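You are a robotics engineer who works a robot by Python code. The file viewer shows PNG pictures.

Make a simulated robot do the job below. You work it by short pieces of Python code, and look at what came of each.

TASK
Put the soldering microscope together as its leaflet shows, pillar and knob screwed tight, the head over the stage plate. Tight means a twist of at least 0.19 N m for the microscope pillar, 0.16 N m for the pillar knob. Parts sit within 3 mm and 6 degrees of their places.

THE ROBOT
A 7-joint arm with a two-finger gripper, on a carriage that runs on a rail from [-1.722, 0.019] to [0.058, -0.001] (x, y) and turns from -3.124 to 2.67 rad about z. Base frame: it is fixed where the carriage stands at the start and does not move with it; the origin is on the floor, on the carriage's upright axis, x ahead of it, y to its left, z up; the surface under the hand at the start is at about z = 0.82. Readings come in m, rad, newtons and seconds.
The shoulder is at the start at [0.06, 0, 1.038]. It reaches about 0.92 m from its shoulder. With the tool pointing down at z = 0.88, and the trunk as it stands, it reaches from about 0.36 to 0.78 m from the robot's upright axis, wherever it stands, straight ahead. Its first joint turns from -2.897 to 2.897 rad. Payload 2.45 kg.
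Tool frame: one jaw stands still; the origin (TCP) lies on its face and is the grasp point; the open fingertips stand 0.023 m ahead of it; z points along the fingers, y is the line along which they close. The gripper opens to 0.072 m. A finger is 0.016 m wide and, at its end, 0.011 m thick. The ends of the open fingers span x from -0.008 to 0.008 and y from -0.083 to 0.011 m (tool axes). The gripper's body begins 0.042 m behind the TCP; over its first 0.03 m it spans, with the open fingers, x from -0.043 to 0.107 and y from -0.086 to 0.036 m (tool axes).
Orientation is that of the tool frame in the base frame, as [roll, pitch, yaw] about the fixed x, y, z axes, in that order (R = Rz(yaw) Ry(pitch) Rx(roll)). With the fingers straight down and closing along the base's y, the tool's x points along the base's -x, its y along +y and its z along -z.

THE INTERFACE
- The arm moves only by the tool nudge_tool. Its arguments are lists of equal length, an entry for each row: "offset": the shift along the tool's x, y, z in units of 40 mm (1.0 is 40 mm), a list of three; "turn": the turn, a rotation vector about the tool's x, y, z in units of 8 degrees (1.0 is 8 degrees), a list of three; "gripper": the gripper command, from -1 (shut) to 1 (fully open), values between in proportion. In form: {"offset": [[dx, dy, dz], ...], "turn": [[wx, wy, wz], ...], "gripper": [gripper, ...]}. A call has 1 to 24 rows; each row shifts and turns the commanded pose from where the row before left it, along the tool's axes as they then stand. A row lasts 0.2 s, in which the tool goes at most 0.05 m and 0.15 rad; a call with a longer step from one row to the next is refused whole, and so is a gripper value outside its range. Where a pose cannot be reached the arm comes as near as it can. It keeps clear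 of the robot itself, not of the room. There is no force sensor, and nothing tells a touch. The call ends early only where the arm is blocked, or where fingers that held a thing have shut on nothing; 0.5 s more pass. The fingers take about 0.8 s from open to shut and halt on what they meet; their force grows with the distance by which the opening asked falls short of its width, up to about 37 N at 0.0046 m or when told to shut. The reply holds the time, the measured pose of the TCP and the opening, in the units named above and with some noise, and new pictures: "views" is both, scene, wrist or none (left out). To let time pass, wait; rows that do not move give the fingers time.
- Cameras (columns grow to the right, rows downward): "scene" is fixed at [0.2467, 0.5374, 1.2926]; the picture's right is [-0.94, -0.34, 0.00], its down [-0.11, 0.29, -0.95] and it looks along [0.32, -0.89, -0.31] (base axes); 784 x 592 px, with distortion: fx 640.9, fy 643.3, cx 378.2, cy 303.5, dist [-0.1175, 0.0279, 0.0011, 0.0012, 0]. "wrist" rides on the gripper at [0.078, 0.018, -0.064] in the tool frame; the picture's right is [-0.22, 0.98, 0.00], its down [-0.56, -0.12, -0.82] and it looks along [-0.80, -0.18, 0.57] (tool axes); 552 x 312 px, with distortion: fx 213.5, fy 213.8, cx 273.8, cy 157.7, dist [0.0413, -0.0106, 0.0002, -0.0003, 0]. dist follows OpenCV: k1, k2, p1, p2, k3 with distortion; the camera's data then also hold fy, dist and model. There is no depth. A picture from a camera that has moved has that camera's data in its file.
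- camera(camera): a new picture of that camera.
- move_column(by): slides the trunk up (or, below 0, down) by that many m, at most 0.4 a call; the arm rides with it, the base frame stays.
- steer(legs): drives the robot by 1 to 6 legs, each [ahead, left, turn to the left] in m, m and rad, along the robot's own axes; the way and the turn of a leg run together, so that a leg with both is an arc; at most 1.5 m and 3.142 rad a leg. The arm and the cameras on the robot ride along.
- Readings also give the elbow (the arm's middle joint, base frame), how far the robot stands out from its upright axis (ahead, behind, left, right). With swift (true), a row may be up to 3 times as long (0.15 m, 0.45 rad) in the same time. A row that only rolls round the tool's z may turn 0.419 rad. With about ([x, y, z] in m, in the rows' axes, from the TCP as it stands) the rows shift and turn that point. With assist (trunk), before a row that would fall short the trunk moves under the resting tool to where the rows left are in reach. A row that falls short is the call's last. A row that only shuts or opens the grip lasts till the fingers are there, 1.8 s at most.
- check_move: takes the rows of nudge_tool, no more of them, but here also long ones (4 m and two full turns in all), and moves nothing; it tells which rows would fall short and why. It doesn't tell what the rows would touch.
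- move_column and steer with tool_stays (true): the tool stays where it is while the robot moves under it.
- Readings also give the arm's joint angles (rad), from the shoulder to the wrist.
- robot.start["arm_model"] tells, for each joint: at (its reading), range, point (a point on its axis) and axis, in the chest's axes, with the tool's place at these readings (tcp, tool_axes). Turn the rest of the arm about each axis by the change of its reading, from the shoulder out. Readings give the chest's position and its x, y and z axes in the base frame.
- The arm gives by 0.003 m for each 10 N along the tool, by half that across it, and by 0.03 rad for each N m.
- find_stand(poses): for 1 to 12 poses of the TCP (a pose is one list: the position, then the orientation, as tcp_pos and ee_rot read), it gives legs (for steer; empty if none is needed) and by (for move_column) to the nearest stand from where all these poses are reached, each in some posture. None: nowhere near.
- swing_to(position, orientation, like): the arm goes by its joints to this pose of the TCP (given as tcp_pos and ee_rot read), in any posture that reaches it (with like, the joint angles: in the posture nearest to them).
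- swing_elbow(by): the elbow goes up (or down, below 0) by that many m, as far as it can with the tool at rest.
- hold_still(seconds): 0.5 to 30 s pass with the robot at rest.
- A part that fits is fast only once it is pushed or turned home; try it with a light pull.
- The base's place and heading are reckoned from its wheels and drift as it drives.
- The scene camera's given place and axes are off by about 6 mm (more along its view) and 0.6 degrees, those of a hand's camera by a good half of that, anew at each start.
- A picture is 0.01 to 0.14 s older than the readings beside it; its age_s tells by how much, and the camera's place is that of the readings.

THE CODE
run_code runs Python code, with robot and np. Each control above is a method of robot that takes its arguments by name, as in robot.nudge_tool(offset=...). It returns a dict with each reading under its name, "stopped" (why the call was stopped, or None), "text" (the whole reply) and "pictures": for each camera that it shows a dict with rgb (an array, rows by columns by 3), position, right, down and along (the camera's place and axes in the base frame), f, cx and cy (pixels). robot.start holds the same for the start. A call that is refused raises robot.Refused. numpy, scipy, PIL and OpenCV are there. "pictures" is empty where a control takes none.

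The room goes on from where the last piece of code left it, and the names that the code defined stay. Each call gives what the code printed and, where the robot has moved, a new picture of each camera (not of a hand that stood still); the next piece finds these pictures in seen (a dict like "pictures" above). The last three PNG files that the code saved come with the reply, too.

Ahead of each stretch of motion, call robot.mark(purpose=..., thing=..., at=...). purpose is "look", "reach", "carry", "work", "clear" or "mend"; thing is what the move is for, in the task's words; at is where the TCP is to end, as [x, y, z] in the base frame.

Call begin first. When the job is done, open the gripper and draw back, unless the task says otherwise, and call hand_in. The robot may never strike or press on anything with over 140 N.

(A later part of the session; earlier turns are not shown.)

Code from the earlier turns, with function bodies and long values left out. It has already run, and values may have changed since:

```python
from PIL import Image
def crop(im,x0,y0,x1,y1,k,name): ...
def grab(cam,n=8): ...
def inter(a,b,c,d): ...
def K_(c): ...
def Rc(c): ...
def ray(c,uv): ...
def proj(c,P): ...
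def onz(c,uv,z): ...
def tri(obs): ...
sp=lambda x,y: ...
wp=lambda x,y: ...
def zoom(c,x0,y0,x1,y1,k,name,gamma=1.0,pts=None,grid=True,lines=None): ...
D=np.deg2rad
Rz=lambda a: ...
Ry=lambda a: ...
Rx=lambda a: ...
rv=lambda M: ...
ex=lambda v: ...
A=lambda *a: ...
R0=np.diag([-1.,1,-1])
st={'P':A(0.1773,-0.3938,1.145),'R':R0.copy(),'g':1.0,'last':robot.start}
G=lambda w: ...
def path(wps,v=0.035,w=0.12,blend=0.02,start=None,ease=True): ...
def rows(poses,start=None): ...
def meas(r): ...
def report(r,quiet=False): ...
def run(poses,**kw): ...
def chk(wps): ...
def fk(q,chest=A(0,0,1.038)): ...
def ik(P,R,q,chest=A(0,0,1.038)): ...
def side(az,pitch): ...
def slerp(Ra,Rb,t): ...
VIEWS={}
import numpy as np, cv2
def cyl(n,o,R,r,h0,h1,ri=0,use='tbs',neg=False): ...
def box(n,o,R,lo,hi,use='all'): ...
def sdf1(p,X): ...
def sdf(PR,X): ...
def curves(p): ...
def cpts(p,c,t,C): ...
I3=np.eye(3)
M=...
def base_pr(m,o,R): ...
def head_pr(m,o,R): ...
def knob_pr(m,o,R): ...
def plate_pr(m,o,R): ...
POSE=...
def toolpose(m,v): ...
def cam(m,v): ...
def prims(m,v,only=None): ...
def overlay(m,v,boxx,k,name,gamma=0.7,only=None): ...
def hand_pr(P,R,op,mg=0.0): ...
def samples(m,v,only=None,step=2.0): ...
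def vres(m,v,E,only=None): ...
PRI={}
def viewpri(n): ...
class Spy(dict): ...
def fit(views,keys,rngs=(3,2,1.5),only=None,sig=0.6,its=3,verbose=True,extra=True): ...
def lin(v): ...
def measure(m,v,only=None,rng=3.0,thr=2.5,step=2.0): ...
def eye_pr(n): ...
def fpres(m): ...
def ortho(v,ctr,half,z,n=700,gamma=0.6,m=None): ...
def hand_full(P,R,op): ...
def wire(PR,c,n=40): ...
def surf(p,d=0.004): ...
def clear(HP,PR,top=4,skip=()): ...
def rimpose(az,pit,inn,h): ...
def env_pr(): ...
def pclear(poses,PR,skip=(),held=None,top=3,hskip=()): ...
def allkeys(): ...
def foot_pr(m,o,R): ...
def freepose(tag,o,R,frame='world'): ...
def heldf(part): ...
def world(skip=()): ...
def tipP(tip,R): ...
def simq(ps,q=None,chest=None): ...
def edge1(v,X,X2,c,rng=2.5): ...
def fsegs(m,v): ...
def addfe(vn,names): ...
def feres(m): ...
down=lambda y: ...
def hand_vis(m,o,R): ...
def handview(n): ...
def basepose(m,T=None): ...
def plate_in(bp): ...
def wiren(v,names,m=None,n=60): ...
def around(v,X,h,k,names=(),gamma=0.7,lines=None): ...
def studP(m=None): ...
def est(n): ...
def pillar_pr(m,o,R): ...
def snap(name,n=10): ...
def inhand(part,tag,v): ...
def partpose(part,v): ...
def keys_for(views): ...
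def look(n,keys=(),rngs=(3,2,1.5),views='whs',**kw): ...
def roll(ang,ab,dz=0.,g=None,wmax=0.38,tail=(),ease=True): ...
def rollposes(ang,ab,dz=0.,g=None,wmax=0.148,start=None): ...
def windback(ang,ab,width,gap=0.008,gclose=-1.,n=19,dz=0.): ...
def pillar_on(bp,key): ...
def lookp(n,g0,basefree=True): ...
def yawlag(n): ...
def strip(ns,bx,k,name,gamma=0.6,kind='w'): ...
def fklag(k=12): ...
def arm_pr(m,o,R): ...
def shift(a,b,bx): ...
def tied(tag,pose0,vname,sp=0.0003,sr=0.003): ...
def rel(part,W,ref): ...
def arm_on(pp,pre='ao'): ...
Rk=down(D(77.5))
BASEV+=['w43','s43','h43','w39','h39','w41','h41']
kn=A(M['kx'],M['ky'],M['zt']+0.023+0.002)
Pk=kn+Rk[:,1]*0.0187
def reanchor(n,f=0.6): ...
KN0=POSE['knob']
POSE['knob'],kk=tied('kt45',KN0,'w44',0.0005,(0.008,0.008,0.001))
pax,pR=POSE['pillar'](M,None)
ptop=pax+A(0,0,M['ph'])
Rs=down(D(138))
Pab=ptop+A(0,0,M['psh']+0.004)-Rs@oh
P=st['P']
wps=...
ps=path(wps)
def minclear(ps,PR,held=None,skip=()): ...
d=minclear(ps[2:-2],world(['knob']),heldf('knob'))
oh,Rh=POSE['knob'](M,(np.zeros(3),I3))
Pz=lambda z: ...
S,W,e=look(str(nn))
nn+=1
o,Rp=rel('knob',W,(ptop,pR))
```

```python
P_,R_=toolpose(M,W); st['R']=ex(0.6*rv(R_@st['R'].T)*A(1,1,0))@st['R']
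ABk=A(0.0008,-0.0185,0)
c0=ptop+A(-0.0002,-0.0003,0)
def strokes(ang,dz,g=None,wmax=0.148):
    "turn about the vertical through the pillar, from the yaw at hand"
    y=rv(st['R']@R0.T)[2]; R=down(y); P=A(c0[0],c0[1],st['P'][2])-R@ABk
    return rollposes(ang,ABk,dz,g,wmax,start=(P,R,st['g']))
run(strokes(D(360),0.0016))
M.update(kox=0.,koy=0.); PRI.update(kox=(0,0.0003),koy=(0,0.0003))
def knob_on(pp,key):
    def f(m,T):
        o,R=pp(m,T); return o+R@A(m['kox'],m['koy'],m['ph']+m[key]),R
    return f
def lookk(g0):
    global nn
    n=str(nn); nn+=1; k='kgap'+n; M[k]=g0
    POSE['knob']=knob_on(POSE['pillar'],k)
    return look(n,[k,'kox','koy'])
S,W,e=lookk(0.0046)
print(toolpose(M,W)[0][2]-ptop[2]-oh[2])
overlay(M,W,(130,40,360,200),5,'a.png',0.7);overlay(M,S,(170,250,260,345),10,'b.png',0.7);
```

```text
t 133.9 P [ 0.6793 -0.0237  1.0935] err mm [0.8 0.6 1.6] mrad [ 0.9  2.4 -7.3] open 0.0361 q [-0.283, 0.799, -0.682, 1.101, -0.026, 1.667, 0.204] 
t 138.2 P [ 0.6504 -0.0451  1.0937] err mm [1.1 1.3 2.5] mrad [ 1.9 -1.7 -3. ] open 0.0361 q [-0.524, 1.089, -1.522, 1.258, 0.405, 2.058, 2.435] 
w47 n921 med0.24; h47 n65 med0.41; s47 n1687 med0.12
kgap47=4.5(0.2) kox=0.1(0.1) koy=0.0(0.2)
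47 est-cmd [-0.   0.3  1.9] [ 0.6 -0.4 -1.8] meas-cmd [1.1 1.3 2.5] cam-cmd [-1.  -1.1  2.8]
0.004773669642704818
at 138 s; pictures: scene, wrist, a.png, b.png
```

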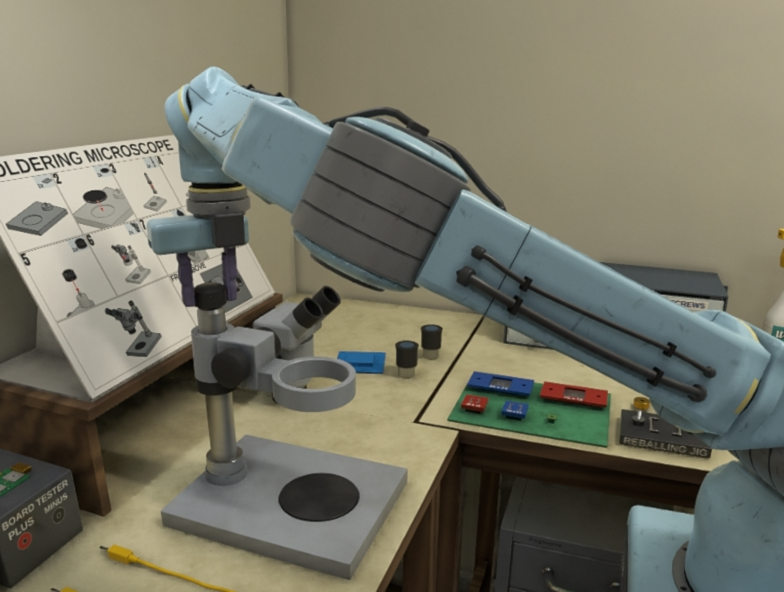

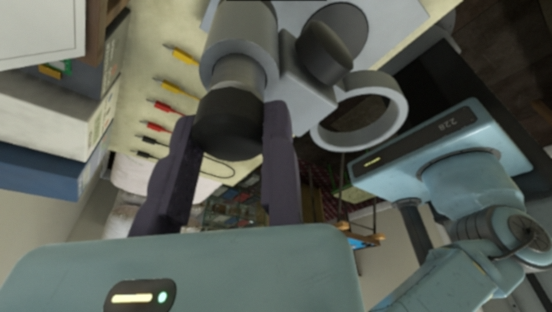

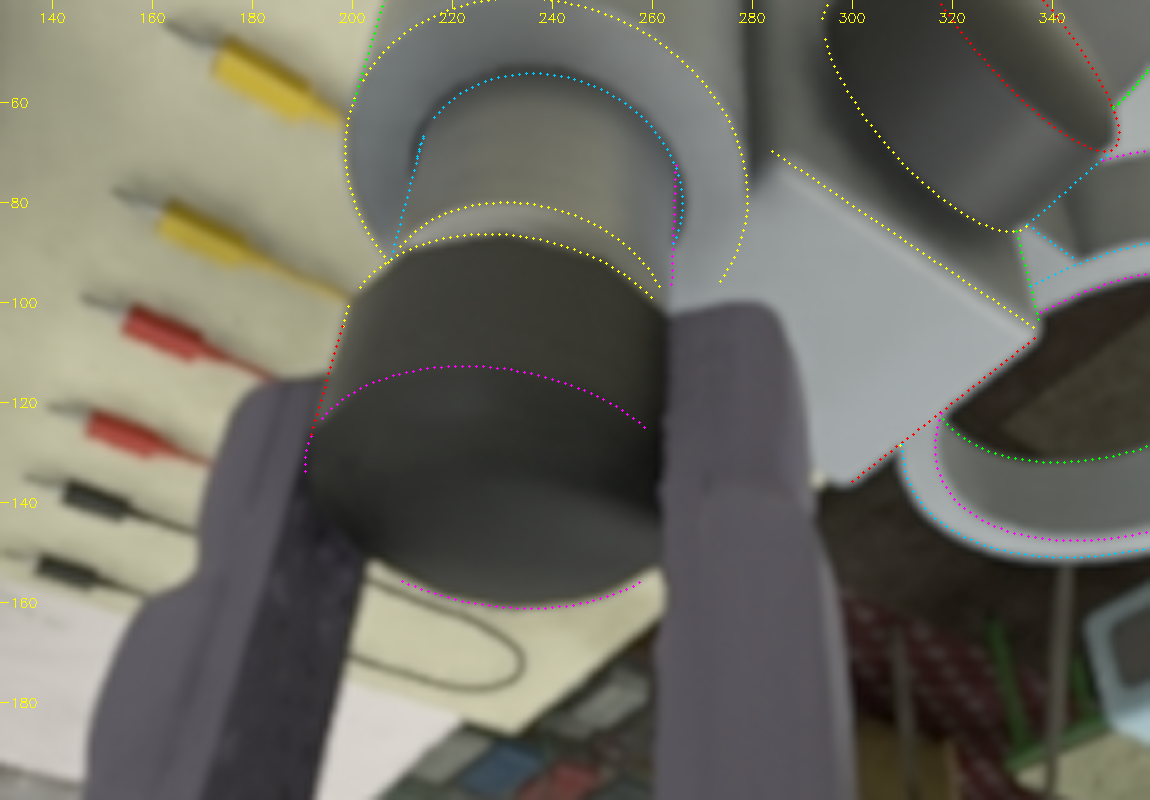

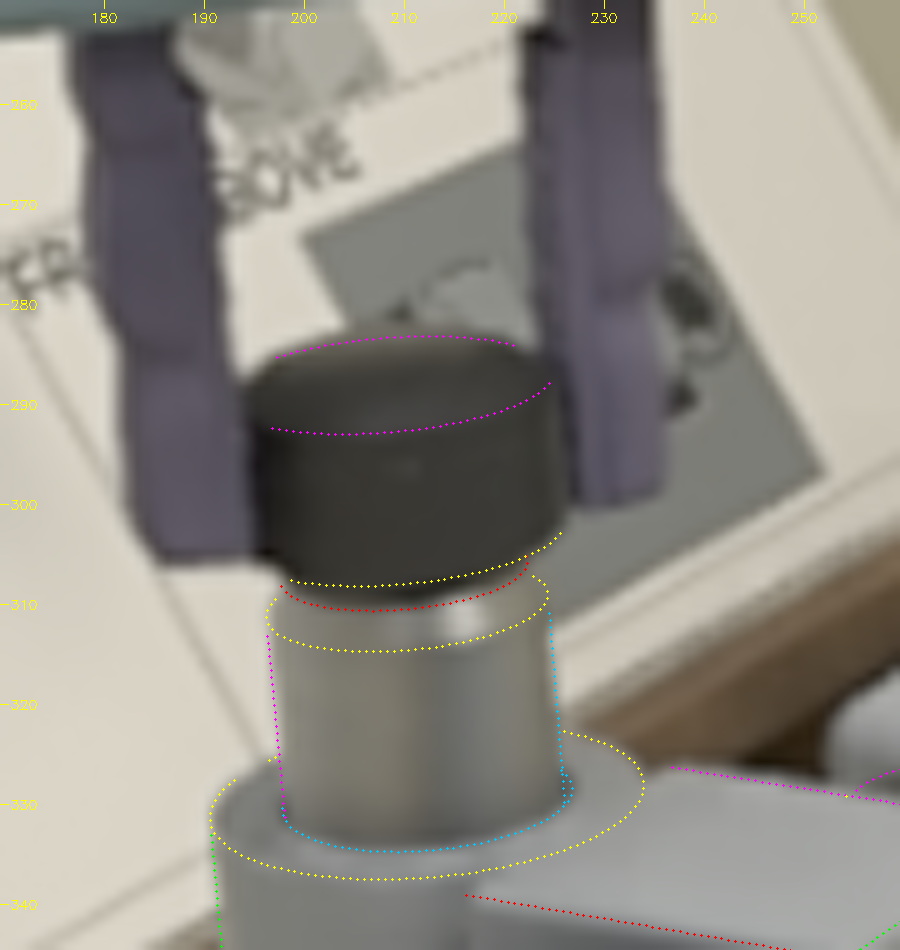

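```python
run(windback(D(360),ABk,0.037,dz=0.0005),swift=True)
S,W,e=lookk(0.0046)
P_,R_=toolpose(M,W); st['P'][2]=P_[2]; st['R']=ex(0.5*rv(R_@st['R'].T))@st['R']; z0=P_[2]
run(strokes(D(360),0.0014))
S,W,e=lookk(0.0034); print('sank',z0-toolpose(M,W)[0][2],'tip over knob bottom',toolpose(M,W)[0][2]-0.023-ptop[2]-M['kgap%d'%(nn-1)])
```

```text
t 144.0 P [ 0.6513 -0.0452  1.0931] err mm [2.  1.2 2.4] mrad [-2.4 -1.8  2. ] open 0.0361 q [0.159, 0.641, 0.143, 1.253, -0.52, 1.484, -2.855] 
w48 n929 med0.28; h48 n66 med0.32; s48 n1681 med0.14
kgap48=4.6(0.2) kox=0.1(0.1) koy=0.1(0.2)
48 est-cmd [ 0.8 -0.2  2.6] [-2.9 -2.3  2. ] meas-cmd [2.  1.2 2.4] cam-cmd [-1.1 -0.4  3. ]
t 149.3 P [ 0.6783 -0.0233  1.0927] err mm [-0.2  1.   0.2] mrad [ 3.5  4.  -3.3] open 0.0364 q [-0.286, 0.801, -0.689, 1.103, -0.019, 1.667, 0.195] 
t 154.1 P [ 0.6514 -0.0453  1.092 ] err mm [2.1 1.1 0.1] mrad [-2.6  1.   4.1] open 0.0361 q [-0.52, 1.093, -1.525, 1.251, 0.401, 2.065, 2.426] 
w49 n932 med0.24; h49 n67 med0.44; s49 n1682 med0.13
kgap49=3.1(0.2) kox=0.1(0.1) koy=0.2(0.2)
49 est-cmd [ 0.9 -0.4  0.3] [-3.2  3.1  3.6] meas-cmd [2.1 1.1 0.1] cam-cmd [-0.7 -2.   0.1]
sank 0.0010792593575277287 tip over knob bottom 0.002120751887828149
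at 154 s; pictures: scene, wrist
```

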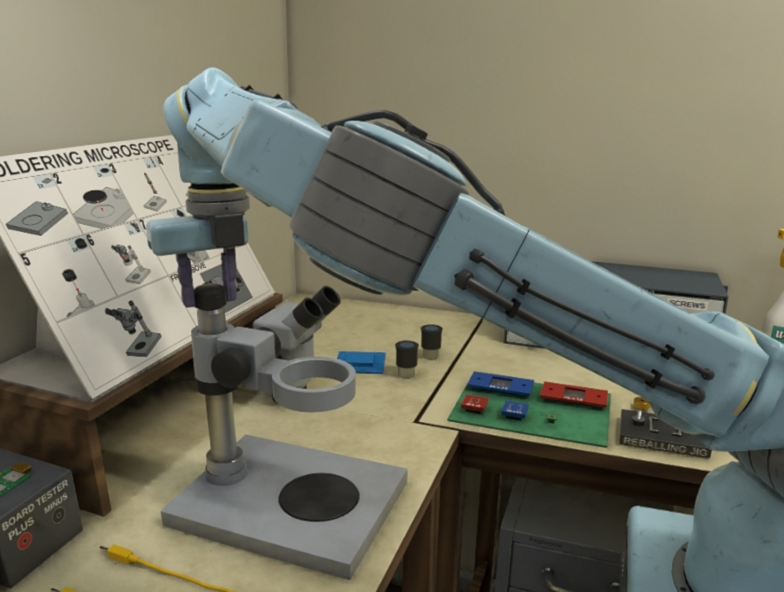

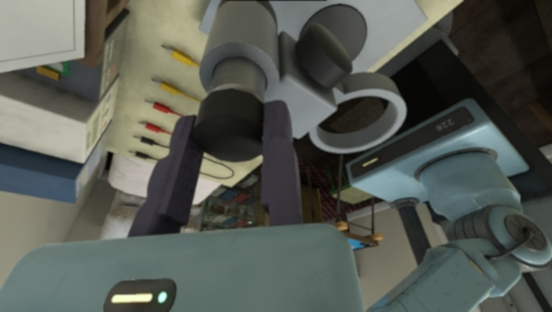

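```python
def reanchor_xy(W,f=0.5):
    P_,R_=toolpose(M,W); st['P']=P_.copy(); st['R']=ex(f*rv(R_@st['R'].T))@st['R']
def windback2(ang,gclose,dz=0.):
    y=rv(st['R']@R0.T)[2]; R=down(y); P=A(c0[0],c0[1],st['P'][2])-R@ABk
    sv=(st['P'],st['R']); st['P'],st['R']=P,R
    ps=windback(ang,ABk,0.037,gclose=gclose,dz=dz); st['P'],st['R']=sv
    ps[0]=(sv[0],sv[1],ps[0][2]); return ps
c0=ptop.copy()
reanchor_xy(W)
run(windback2(D(360),G(0.0333),0.0008),swift=True)
S,W,e=lookk(0.0032); reanchor_xy(W); z0=st['P'][2]
run(strokes(D(360),0.0014))
S,W,e=lookk(0.002); print('sank',z0-toolpose(M,W)[0][2],'tip over knob bottom',toolpose(M,W)[0][2]-0.023-ptop[2]-M['kgap%d'%(nn-1)])
overlay(M,W,(130,40,360,200),5,'a.png',0.7);zoom(S,170,250,260,345,10,'b.png',0.7);
```

```text
t 160.7 P [ 0.6494 -0.0468  1.0934] err mm [-0.2 -0.7  2. ] mrad [ 6.8  0.7 -1.7] open 0.0364 q [0.166, 0.642, 0.154, 1.253, -0.52, 1.489, -2.857] 
w50 n908 med0.29; h50 n64 med0.42; s50 n1686 med0.13
kgap50=3.1(0.2) kox=0.1(0.1) koy=0.1(0.2)
50 est-cmd [-0.2 -0.1  2.4] [ 6.7  2.8 -1.5] meas-cmd [-0.2 -0.7  2. ] cam-cmd [-0.  -1.1  2.6]
t 165.9 P [ 0.6786 -0.0235  1.0939] err mm [-0.1  0.4  0.8] mrad [-4.2 -0.7  1.7] open 0.0364 q [-0.284, 0.796, -0.679, 1.103, -0.031, 1.662, 0.197] 
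t 170.2 P [ 0.6516 -0.047   1.0926] err mm [ 2.  -0.9  0.2] mrad [-1.2  1.1  3. ] open 0.0364 q [-0.522, 1.084, -1.513, 1.255, 0.401, 2.051, 2.44] 
w51 n929 med0.26; h51 n65 med0.52; s51 n1694 med0.13
kgap51=1.8(0.1) kox=0.2(0.1) koy=0.1(0.1)
51 est-cmd [-0.  -0.1  0.3] [-1.1  1.   2.7] meas-cmd [ 2.  -0.9  0.2] cam-cmd [-0.7 -1.  -0.1]
sank 0.0011115731786393024 tip over knob bottom 0.0038915128318098157
at 170 s; pictures: scene, wrist, a.png, b.png
```

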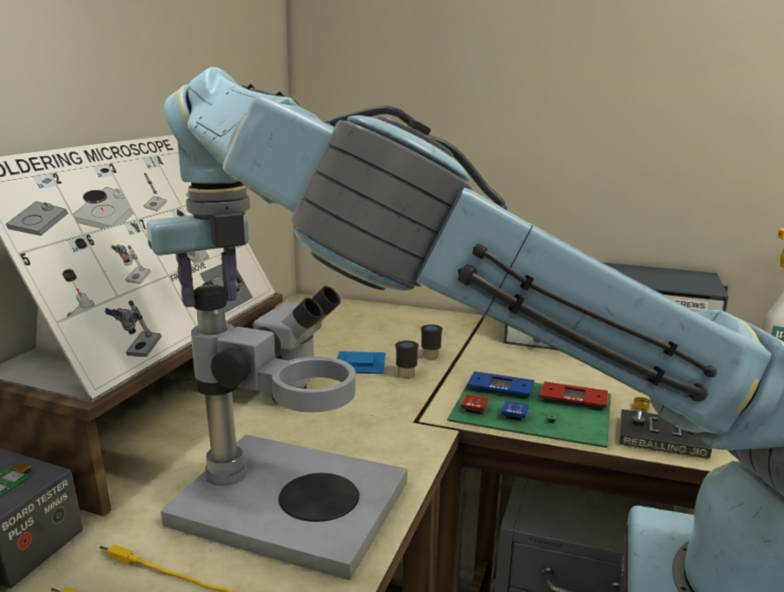

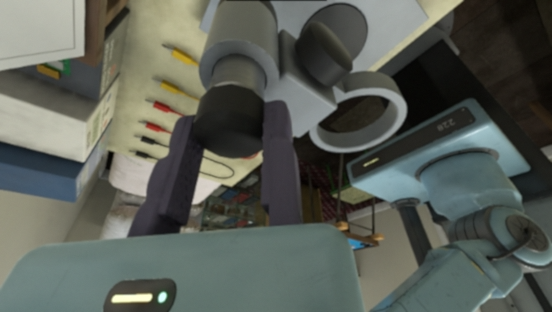

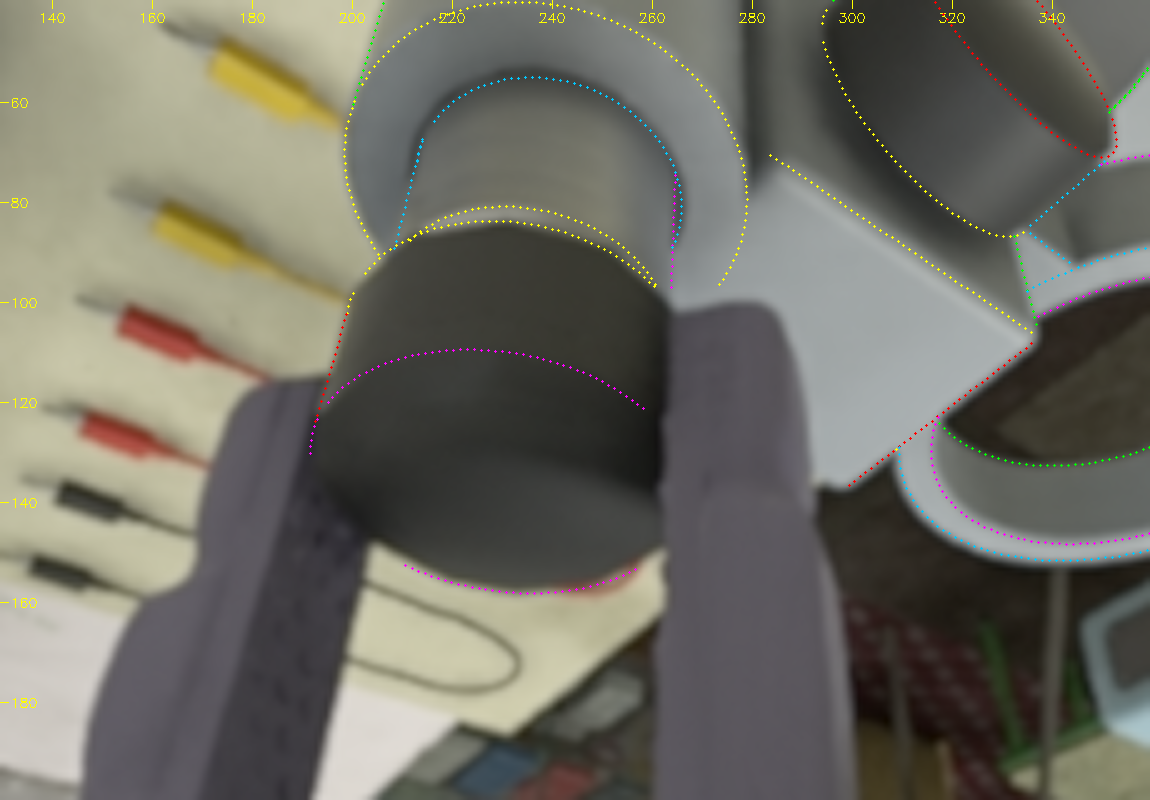

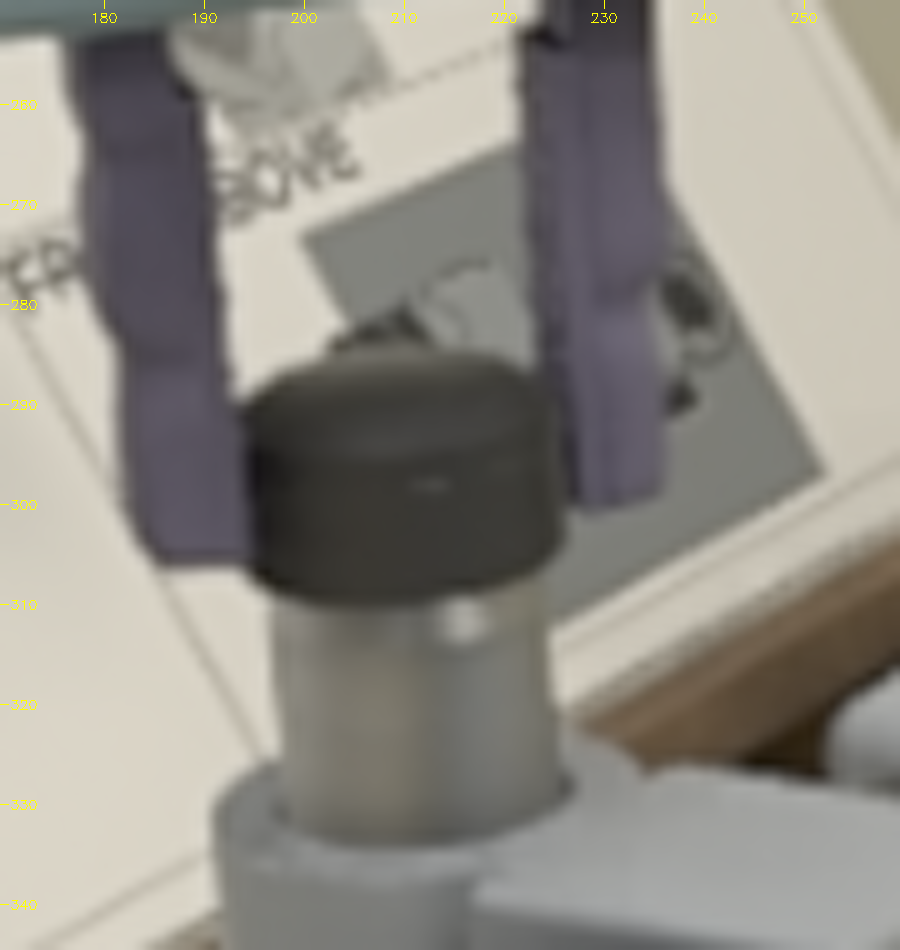

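```python
reanchor_xy(W)
run(windback2(D(360),G(0.0333),0.0045),swift=True)
S,W,e=lookk(0.0018); reanchor_xy(W); z0=st['P'][2]
run(strokes(D(195),0.0009))
S,W,e=lookk(0.0011)
if yawlag(str(nn-1))<7:
    run(strokes(D(165),0.0006))
    S,W,e=lookk(0.0006); print('sank',z0-toolpose(M,W)[0][2],'tip over knob bottom',toolpose(M,W)[0][2]-0.023-ptop[2]-M['kgap%d'%(nn-1)])
strip(range(nn-3,nn),(180,70,280,175),6,'a.png',0.6);overlay(M,S,(150,250,420,590),3.5,'b.png',0.7);
```

```text
t 175.7 P [ 0.6505 -0.0462  1.0875] err mm [ 0.9 -0.1 -0.7] mrad [-2.1 -4.8  0.7] open 0.0364 q [0.169, 0.644, 0.162, 1.269, -0.527, 1.461, -2.84] 
w52 n944 med0.29; h52 n68 med0.54; s52 n1682 med0.14
kgap52=1.8(0.1) kox=0.0(0.1) koy=0.2(0.2)
52 est-cmd [-0.  -0.4  0.3] [-2.6 -3.4  2.4] meas-cmd [ 0.9 -0.1 -0.7] cam-cmd [-1.8 -2.1  0.8]
t 180.8 P [ 0.6787 -0.0235  1.088 ] err mm [ 0.3 -0.1  0.4] mrad [-3.1  1.1 -2.3] open 0.0364 q [-0.288, 0.799, -0.679, 1.119, -0.017, 1.642, 0.171] 
w53 n709 med0.35; h53 n20 med0.16; s53 n1690 med0.17
kgap53=1.3(0.2) kox=-0.2(0.1) koy=-0.3(0.2)
53 est-cmd [-0.  -0.1  0.1] [-1.6 -0.4  0.5] meas-cmd [ 0.3 -0.1  0.4] cam-cmd [1.  0.7 0.4]
t 185.3 P [ 0.651  -0.045   1.0871] err mm [1.4 1.2 0.1] mrad [-1.5 -2.6  8.5] open 0.0364 q [-0.527, 1.089, -1.508, 1.267, 0.414, 2.032, 2.436] 
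w54 n952 med0.24; h54 n68 med0.64; s54 n1686 med0.14
kgap54=0.5(0.1) kox=0.0(0.1) koy=0.3(0.2)
54 est-cmd [ 0.2 -0.4  0.3] [-0.7  0.6  7.9] meas-cmd [1.4 1.2 0.1] cam-cmd [-1.5 -2.3  0. ]
sank 0.0012233900654086138 tip over knob bottom -0.0001938815025396241
at 185 s; pictures: scene, wrist, a.png, b.png
```

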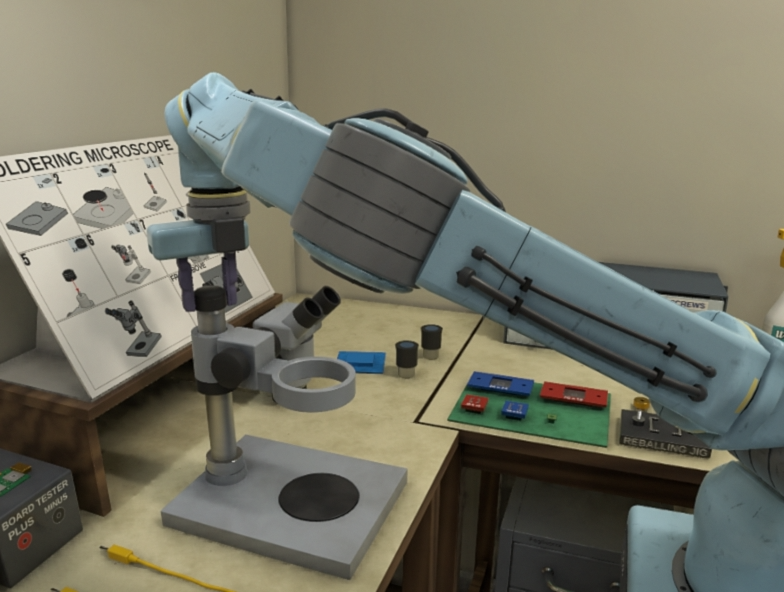

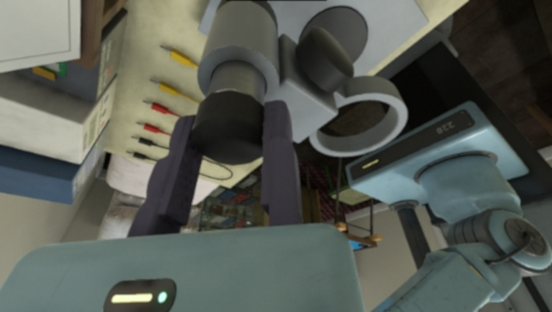

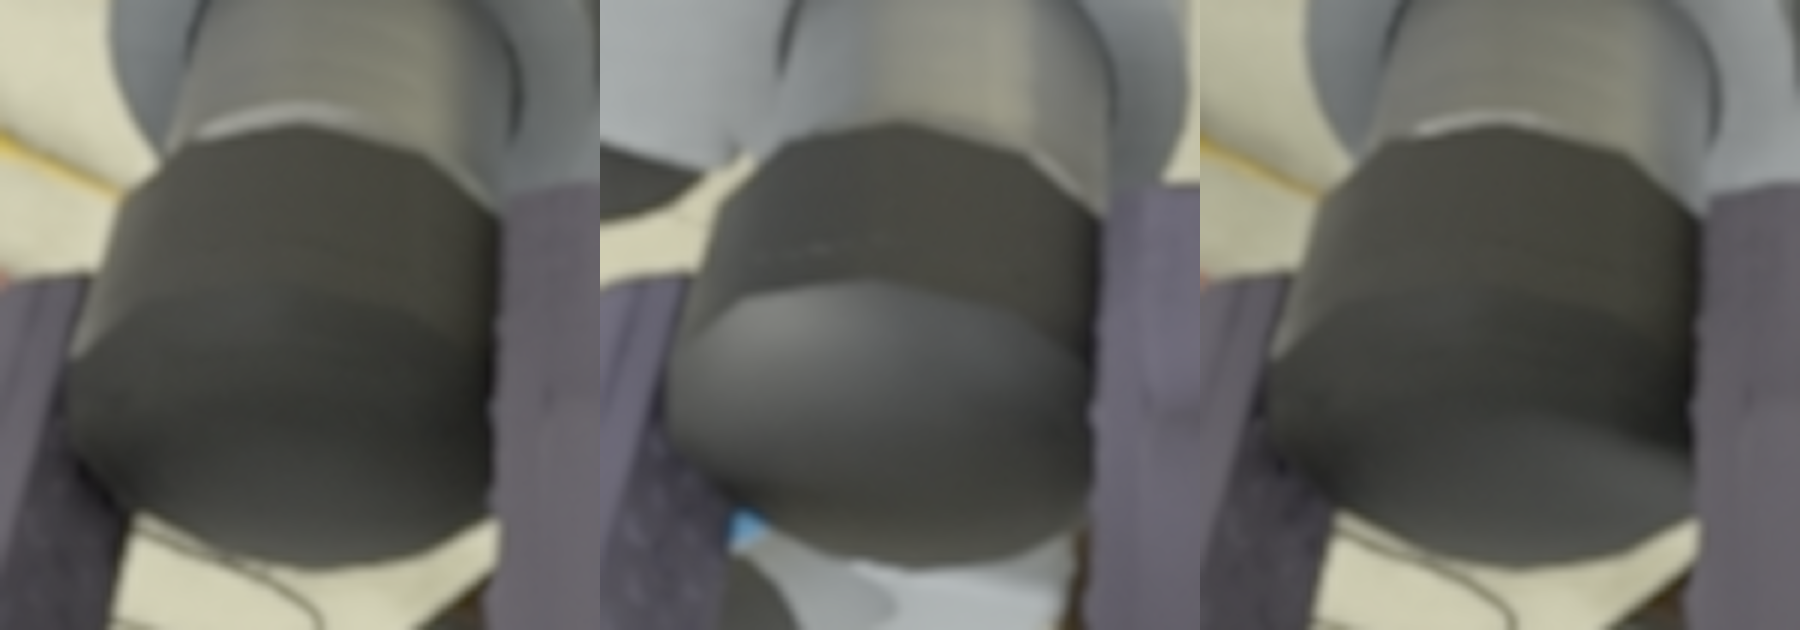

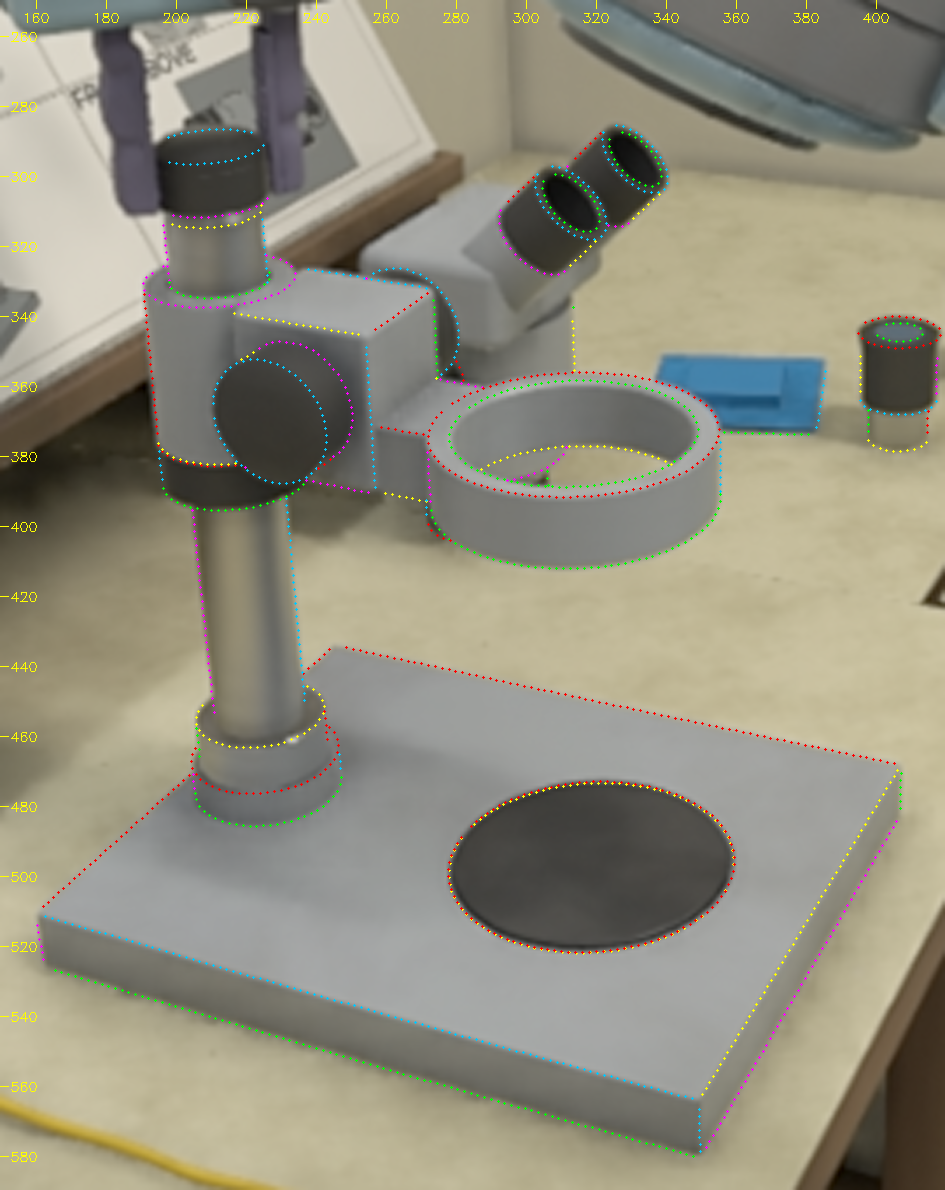

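```python
run(strokes(D(12),0.0,wmax=0.08))
S,W,e=lookk(0.0005)
strip(range(nn-2,nn),(180,70,280,175),6,'a.png',0.6)
fit(['w%d'%(nn-1),'s%d'%(nn-1)],['aoyaw'],rngs=(2,1.5),extra=False,only=['arm'])
```

```text
t 186.7 P [ 0.647  -0.0418  1.088 ] err mm [-0.1  1.4  1. ] mrad [ 0.4 -0.5  5.9] open 0.0364 q [-0.539, 1.121, -1.566, 1.281, 0.428, 2.087, 2.595] 
w55 n946 med0.29; h55 n60 med0.26; s55 n1685 med0.14
kgap55=0.5(0.1) kox=0.0(0.1) koy=0.3(0.2)
55 est-cmd [-0.5  0.3  0.5] [-0.1  0.8  7.2] meas-cmd [-0.1  1.4  1. ] cam-cmd [-2.3 -0.   0.5]
w55 n715 med0.27; s55 n550 med0.18
aoyaw=-0.1(0.4)
at 187 s; pictures: scene, wrist, a.png
```

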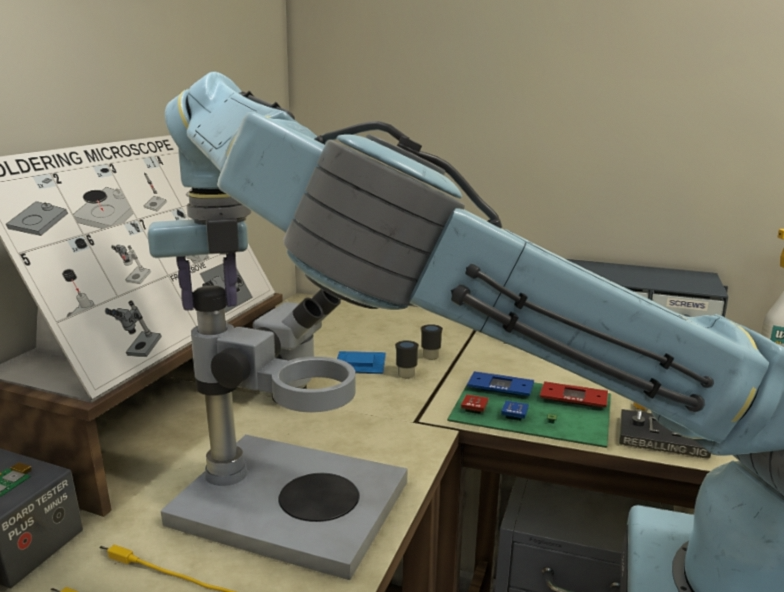

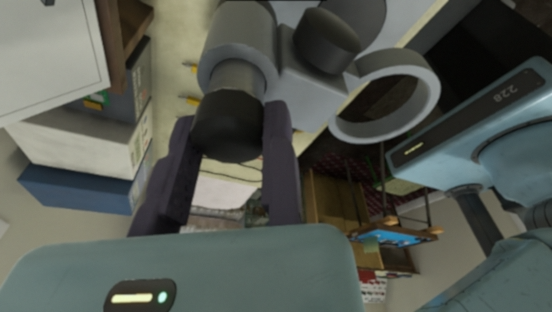

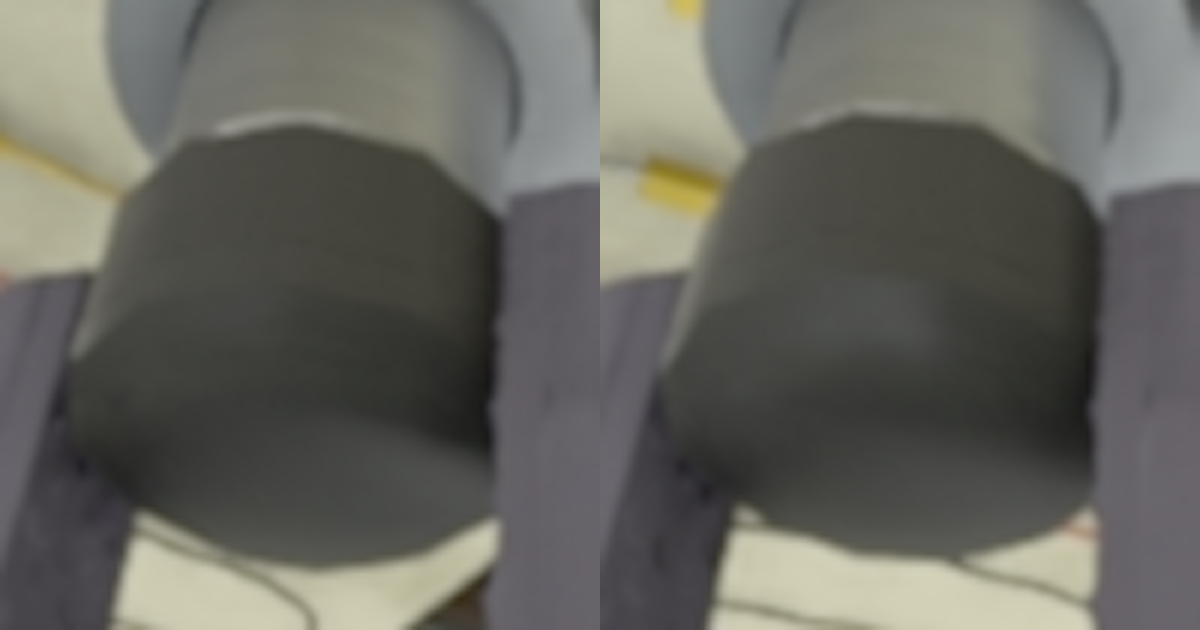

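```python
run([(st['P'],st['R'],-1.)]+strokes(D(2.0),0.0,g=-1.,wmax=0.02))
S,W,e=lookk(0.0005)
strip(range(nn-2,nn),(180,70,280,175),6,'a.png',0.6)
fit(['w%d'%(nn-1),'s%d'%(nn-1)],['aoyaw'],rngs=(2,1.5),extra=False,only=['arm'])
```

```text
t 187.6 P [ 0.6468 -0.0414  1.0881] err mm [0.  1.2 1.1] mrad [ 1.2  0.1 18.8] open 0.0364 q [-0.539, 1.124, -1.571, 1.279, 0.426, 2.094, 2.615] 
w56 n955 med0.30; h56 n56 med0.19; s56 n1690 med0.14
kgap56=0.6(0.1) kox=0.0(0.1) koy=0.2(0.2)
56 est-cmd [-0.2  0.2  0.6] [-0.9  1.8 19.2] meas-cmd [0.  1.2 1.1] cam-cmd [-0.8 -0.4  1.6]
w56 n719 med0.28; s56 n554 med0.18
aoyaw=-0.7(0.4)
at 188 s; pictures: scene, wrist, a.png
```

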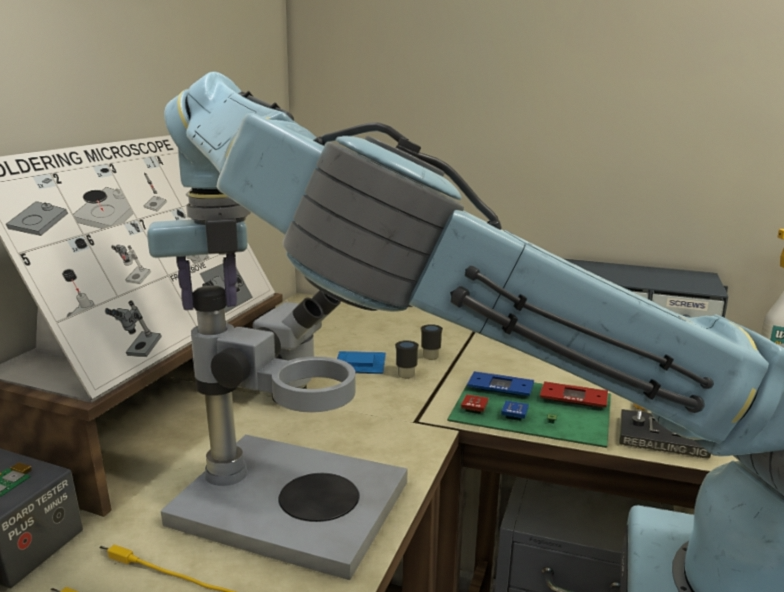

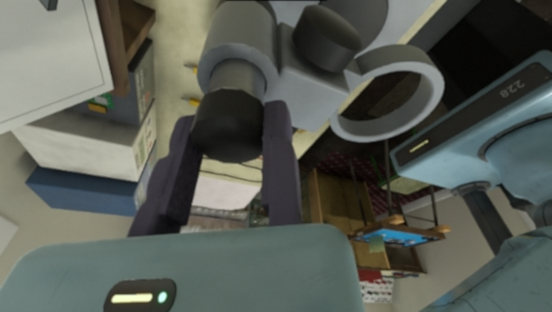

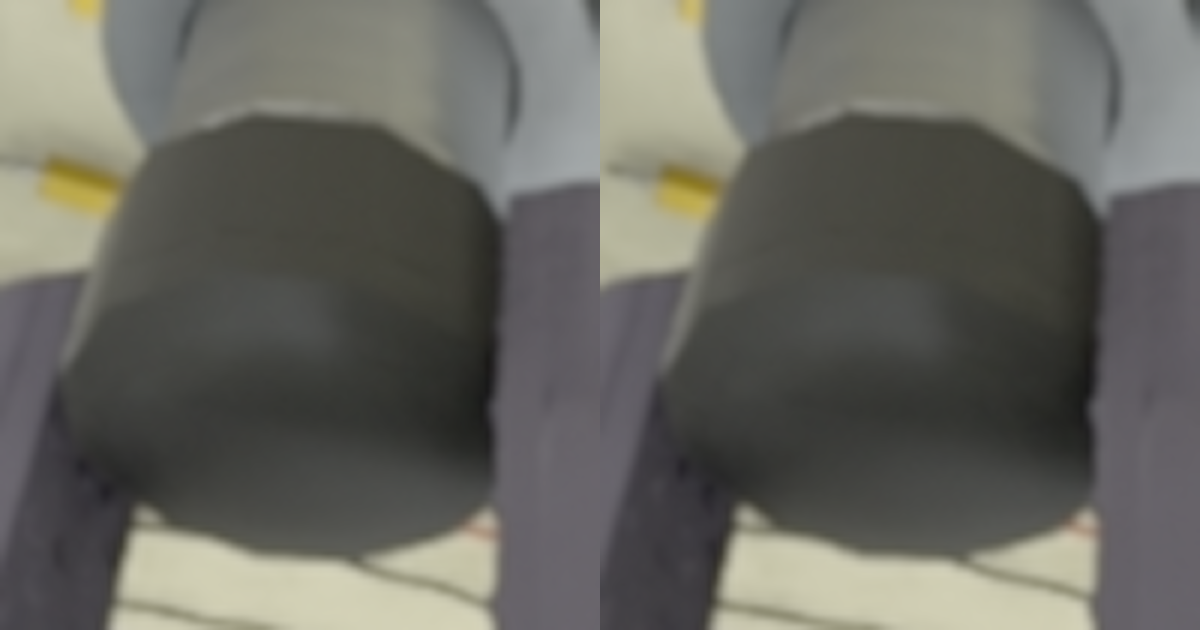

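```python
M.update(h2=0.107,h3=0.144,hb0=-0.039,hb1=0.030,hbw=0.051)
def headviews(ns,name,h=62,k=4.8,parts=('hbox',)):
    ims=[around(VIEWS[n],A(M['hx']-0.015,M['hy'],M['zt']+0.125),h,k,list(parts)) for n in ns]
    rws=[np.hstack(ims[i:i+3]) for i in range(0,len(ims),3)]
    Image.fromarray(np.vstack(rws)).save(name)
headviews(['s30','w29','w28','w24','w41','w1'],'a.png')
headviews(['s30','w29','w28','w24','w41','w30'],'b.png',parts=())
```

```text
at 188 s; pictures: a.png, b.png
```

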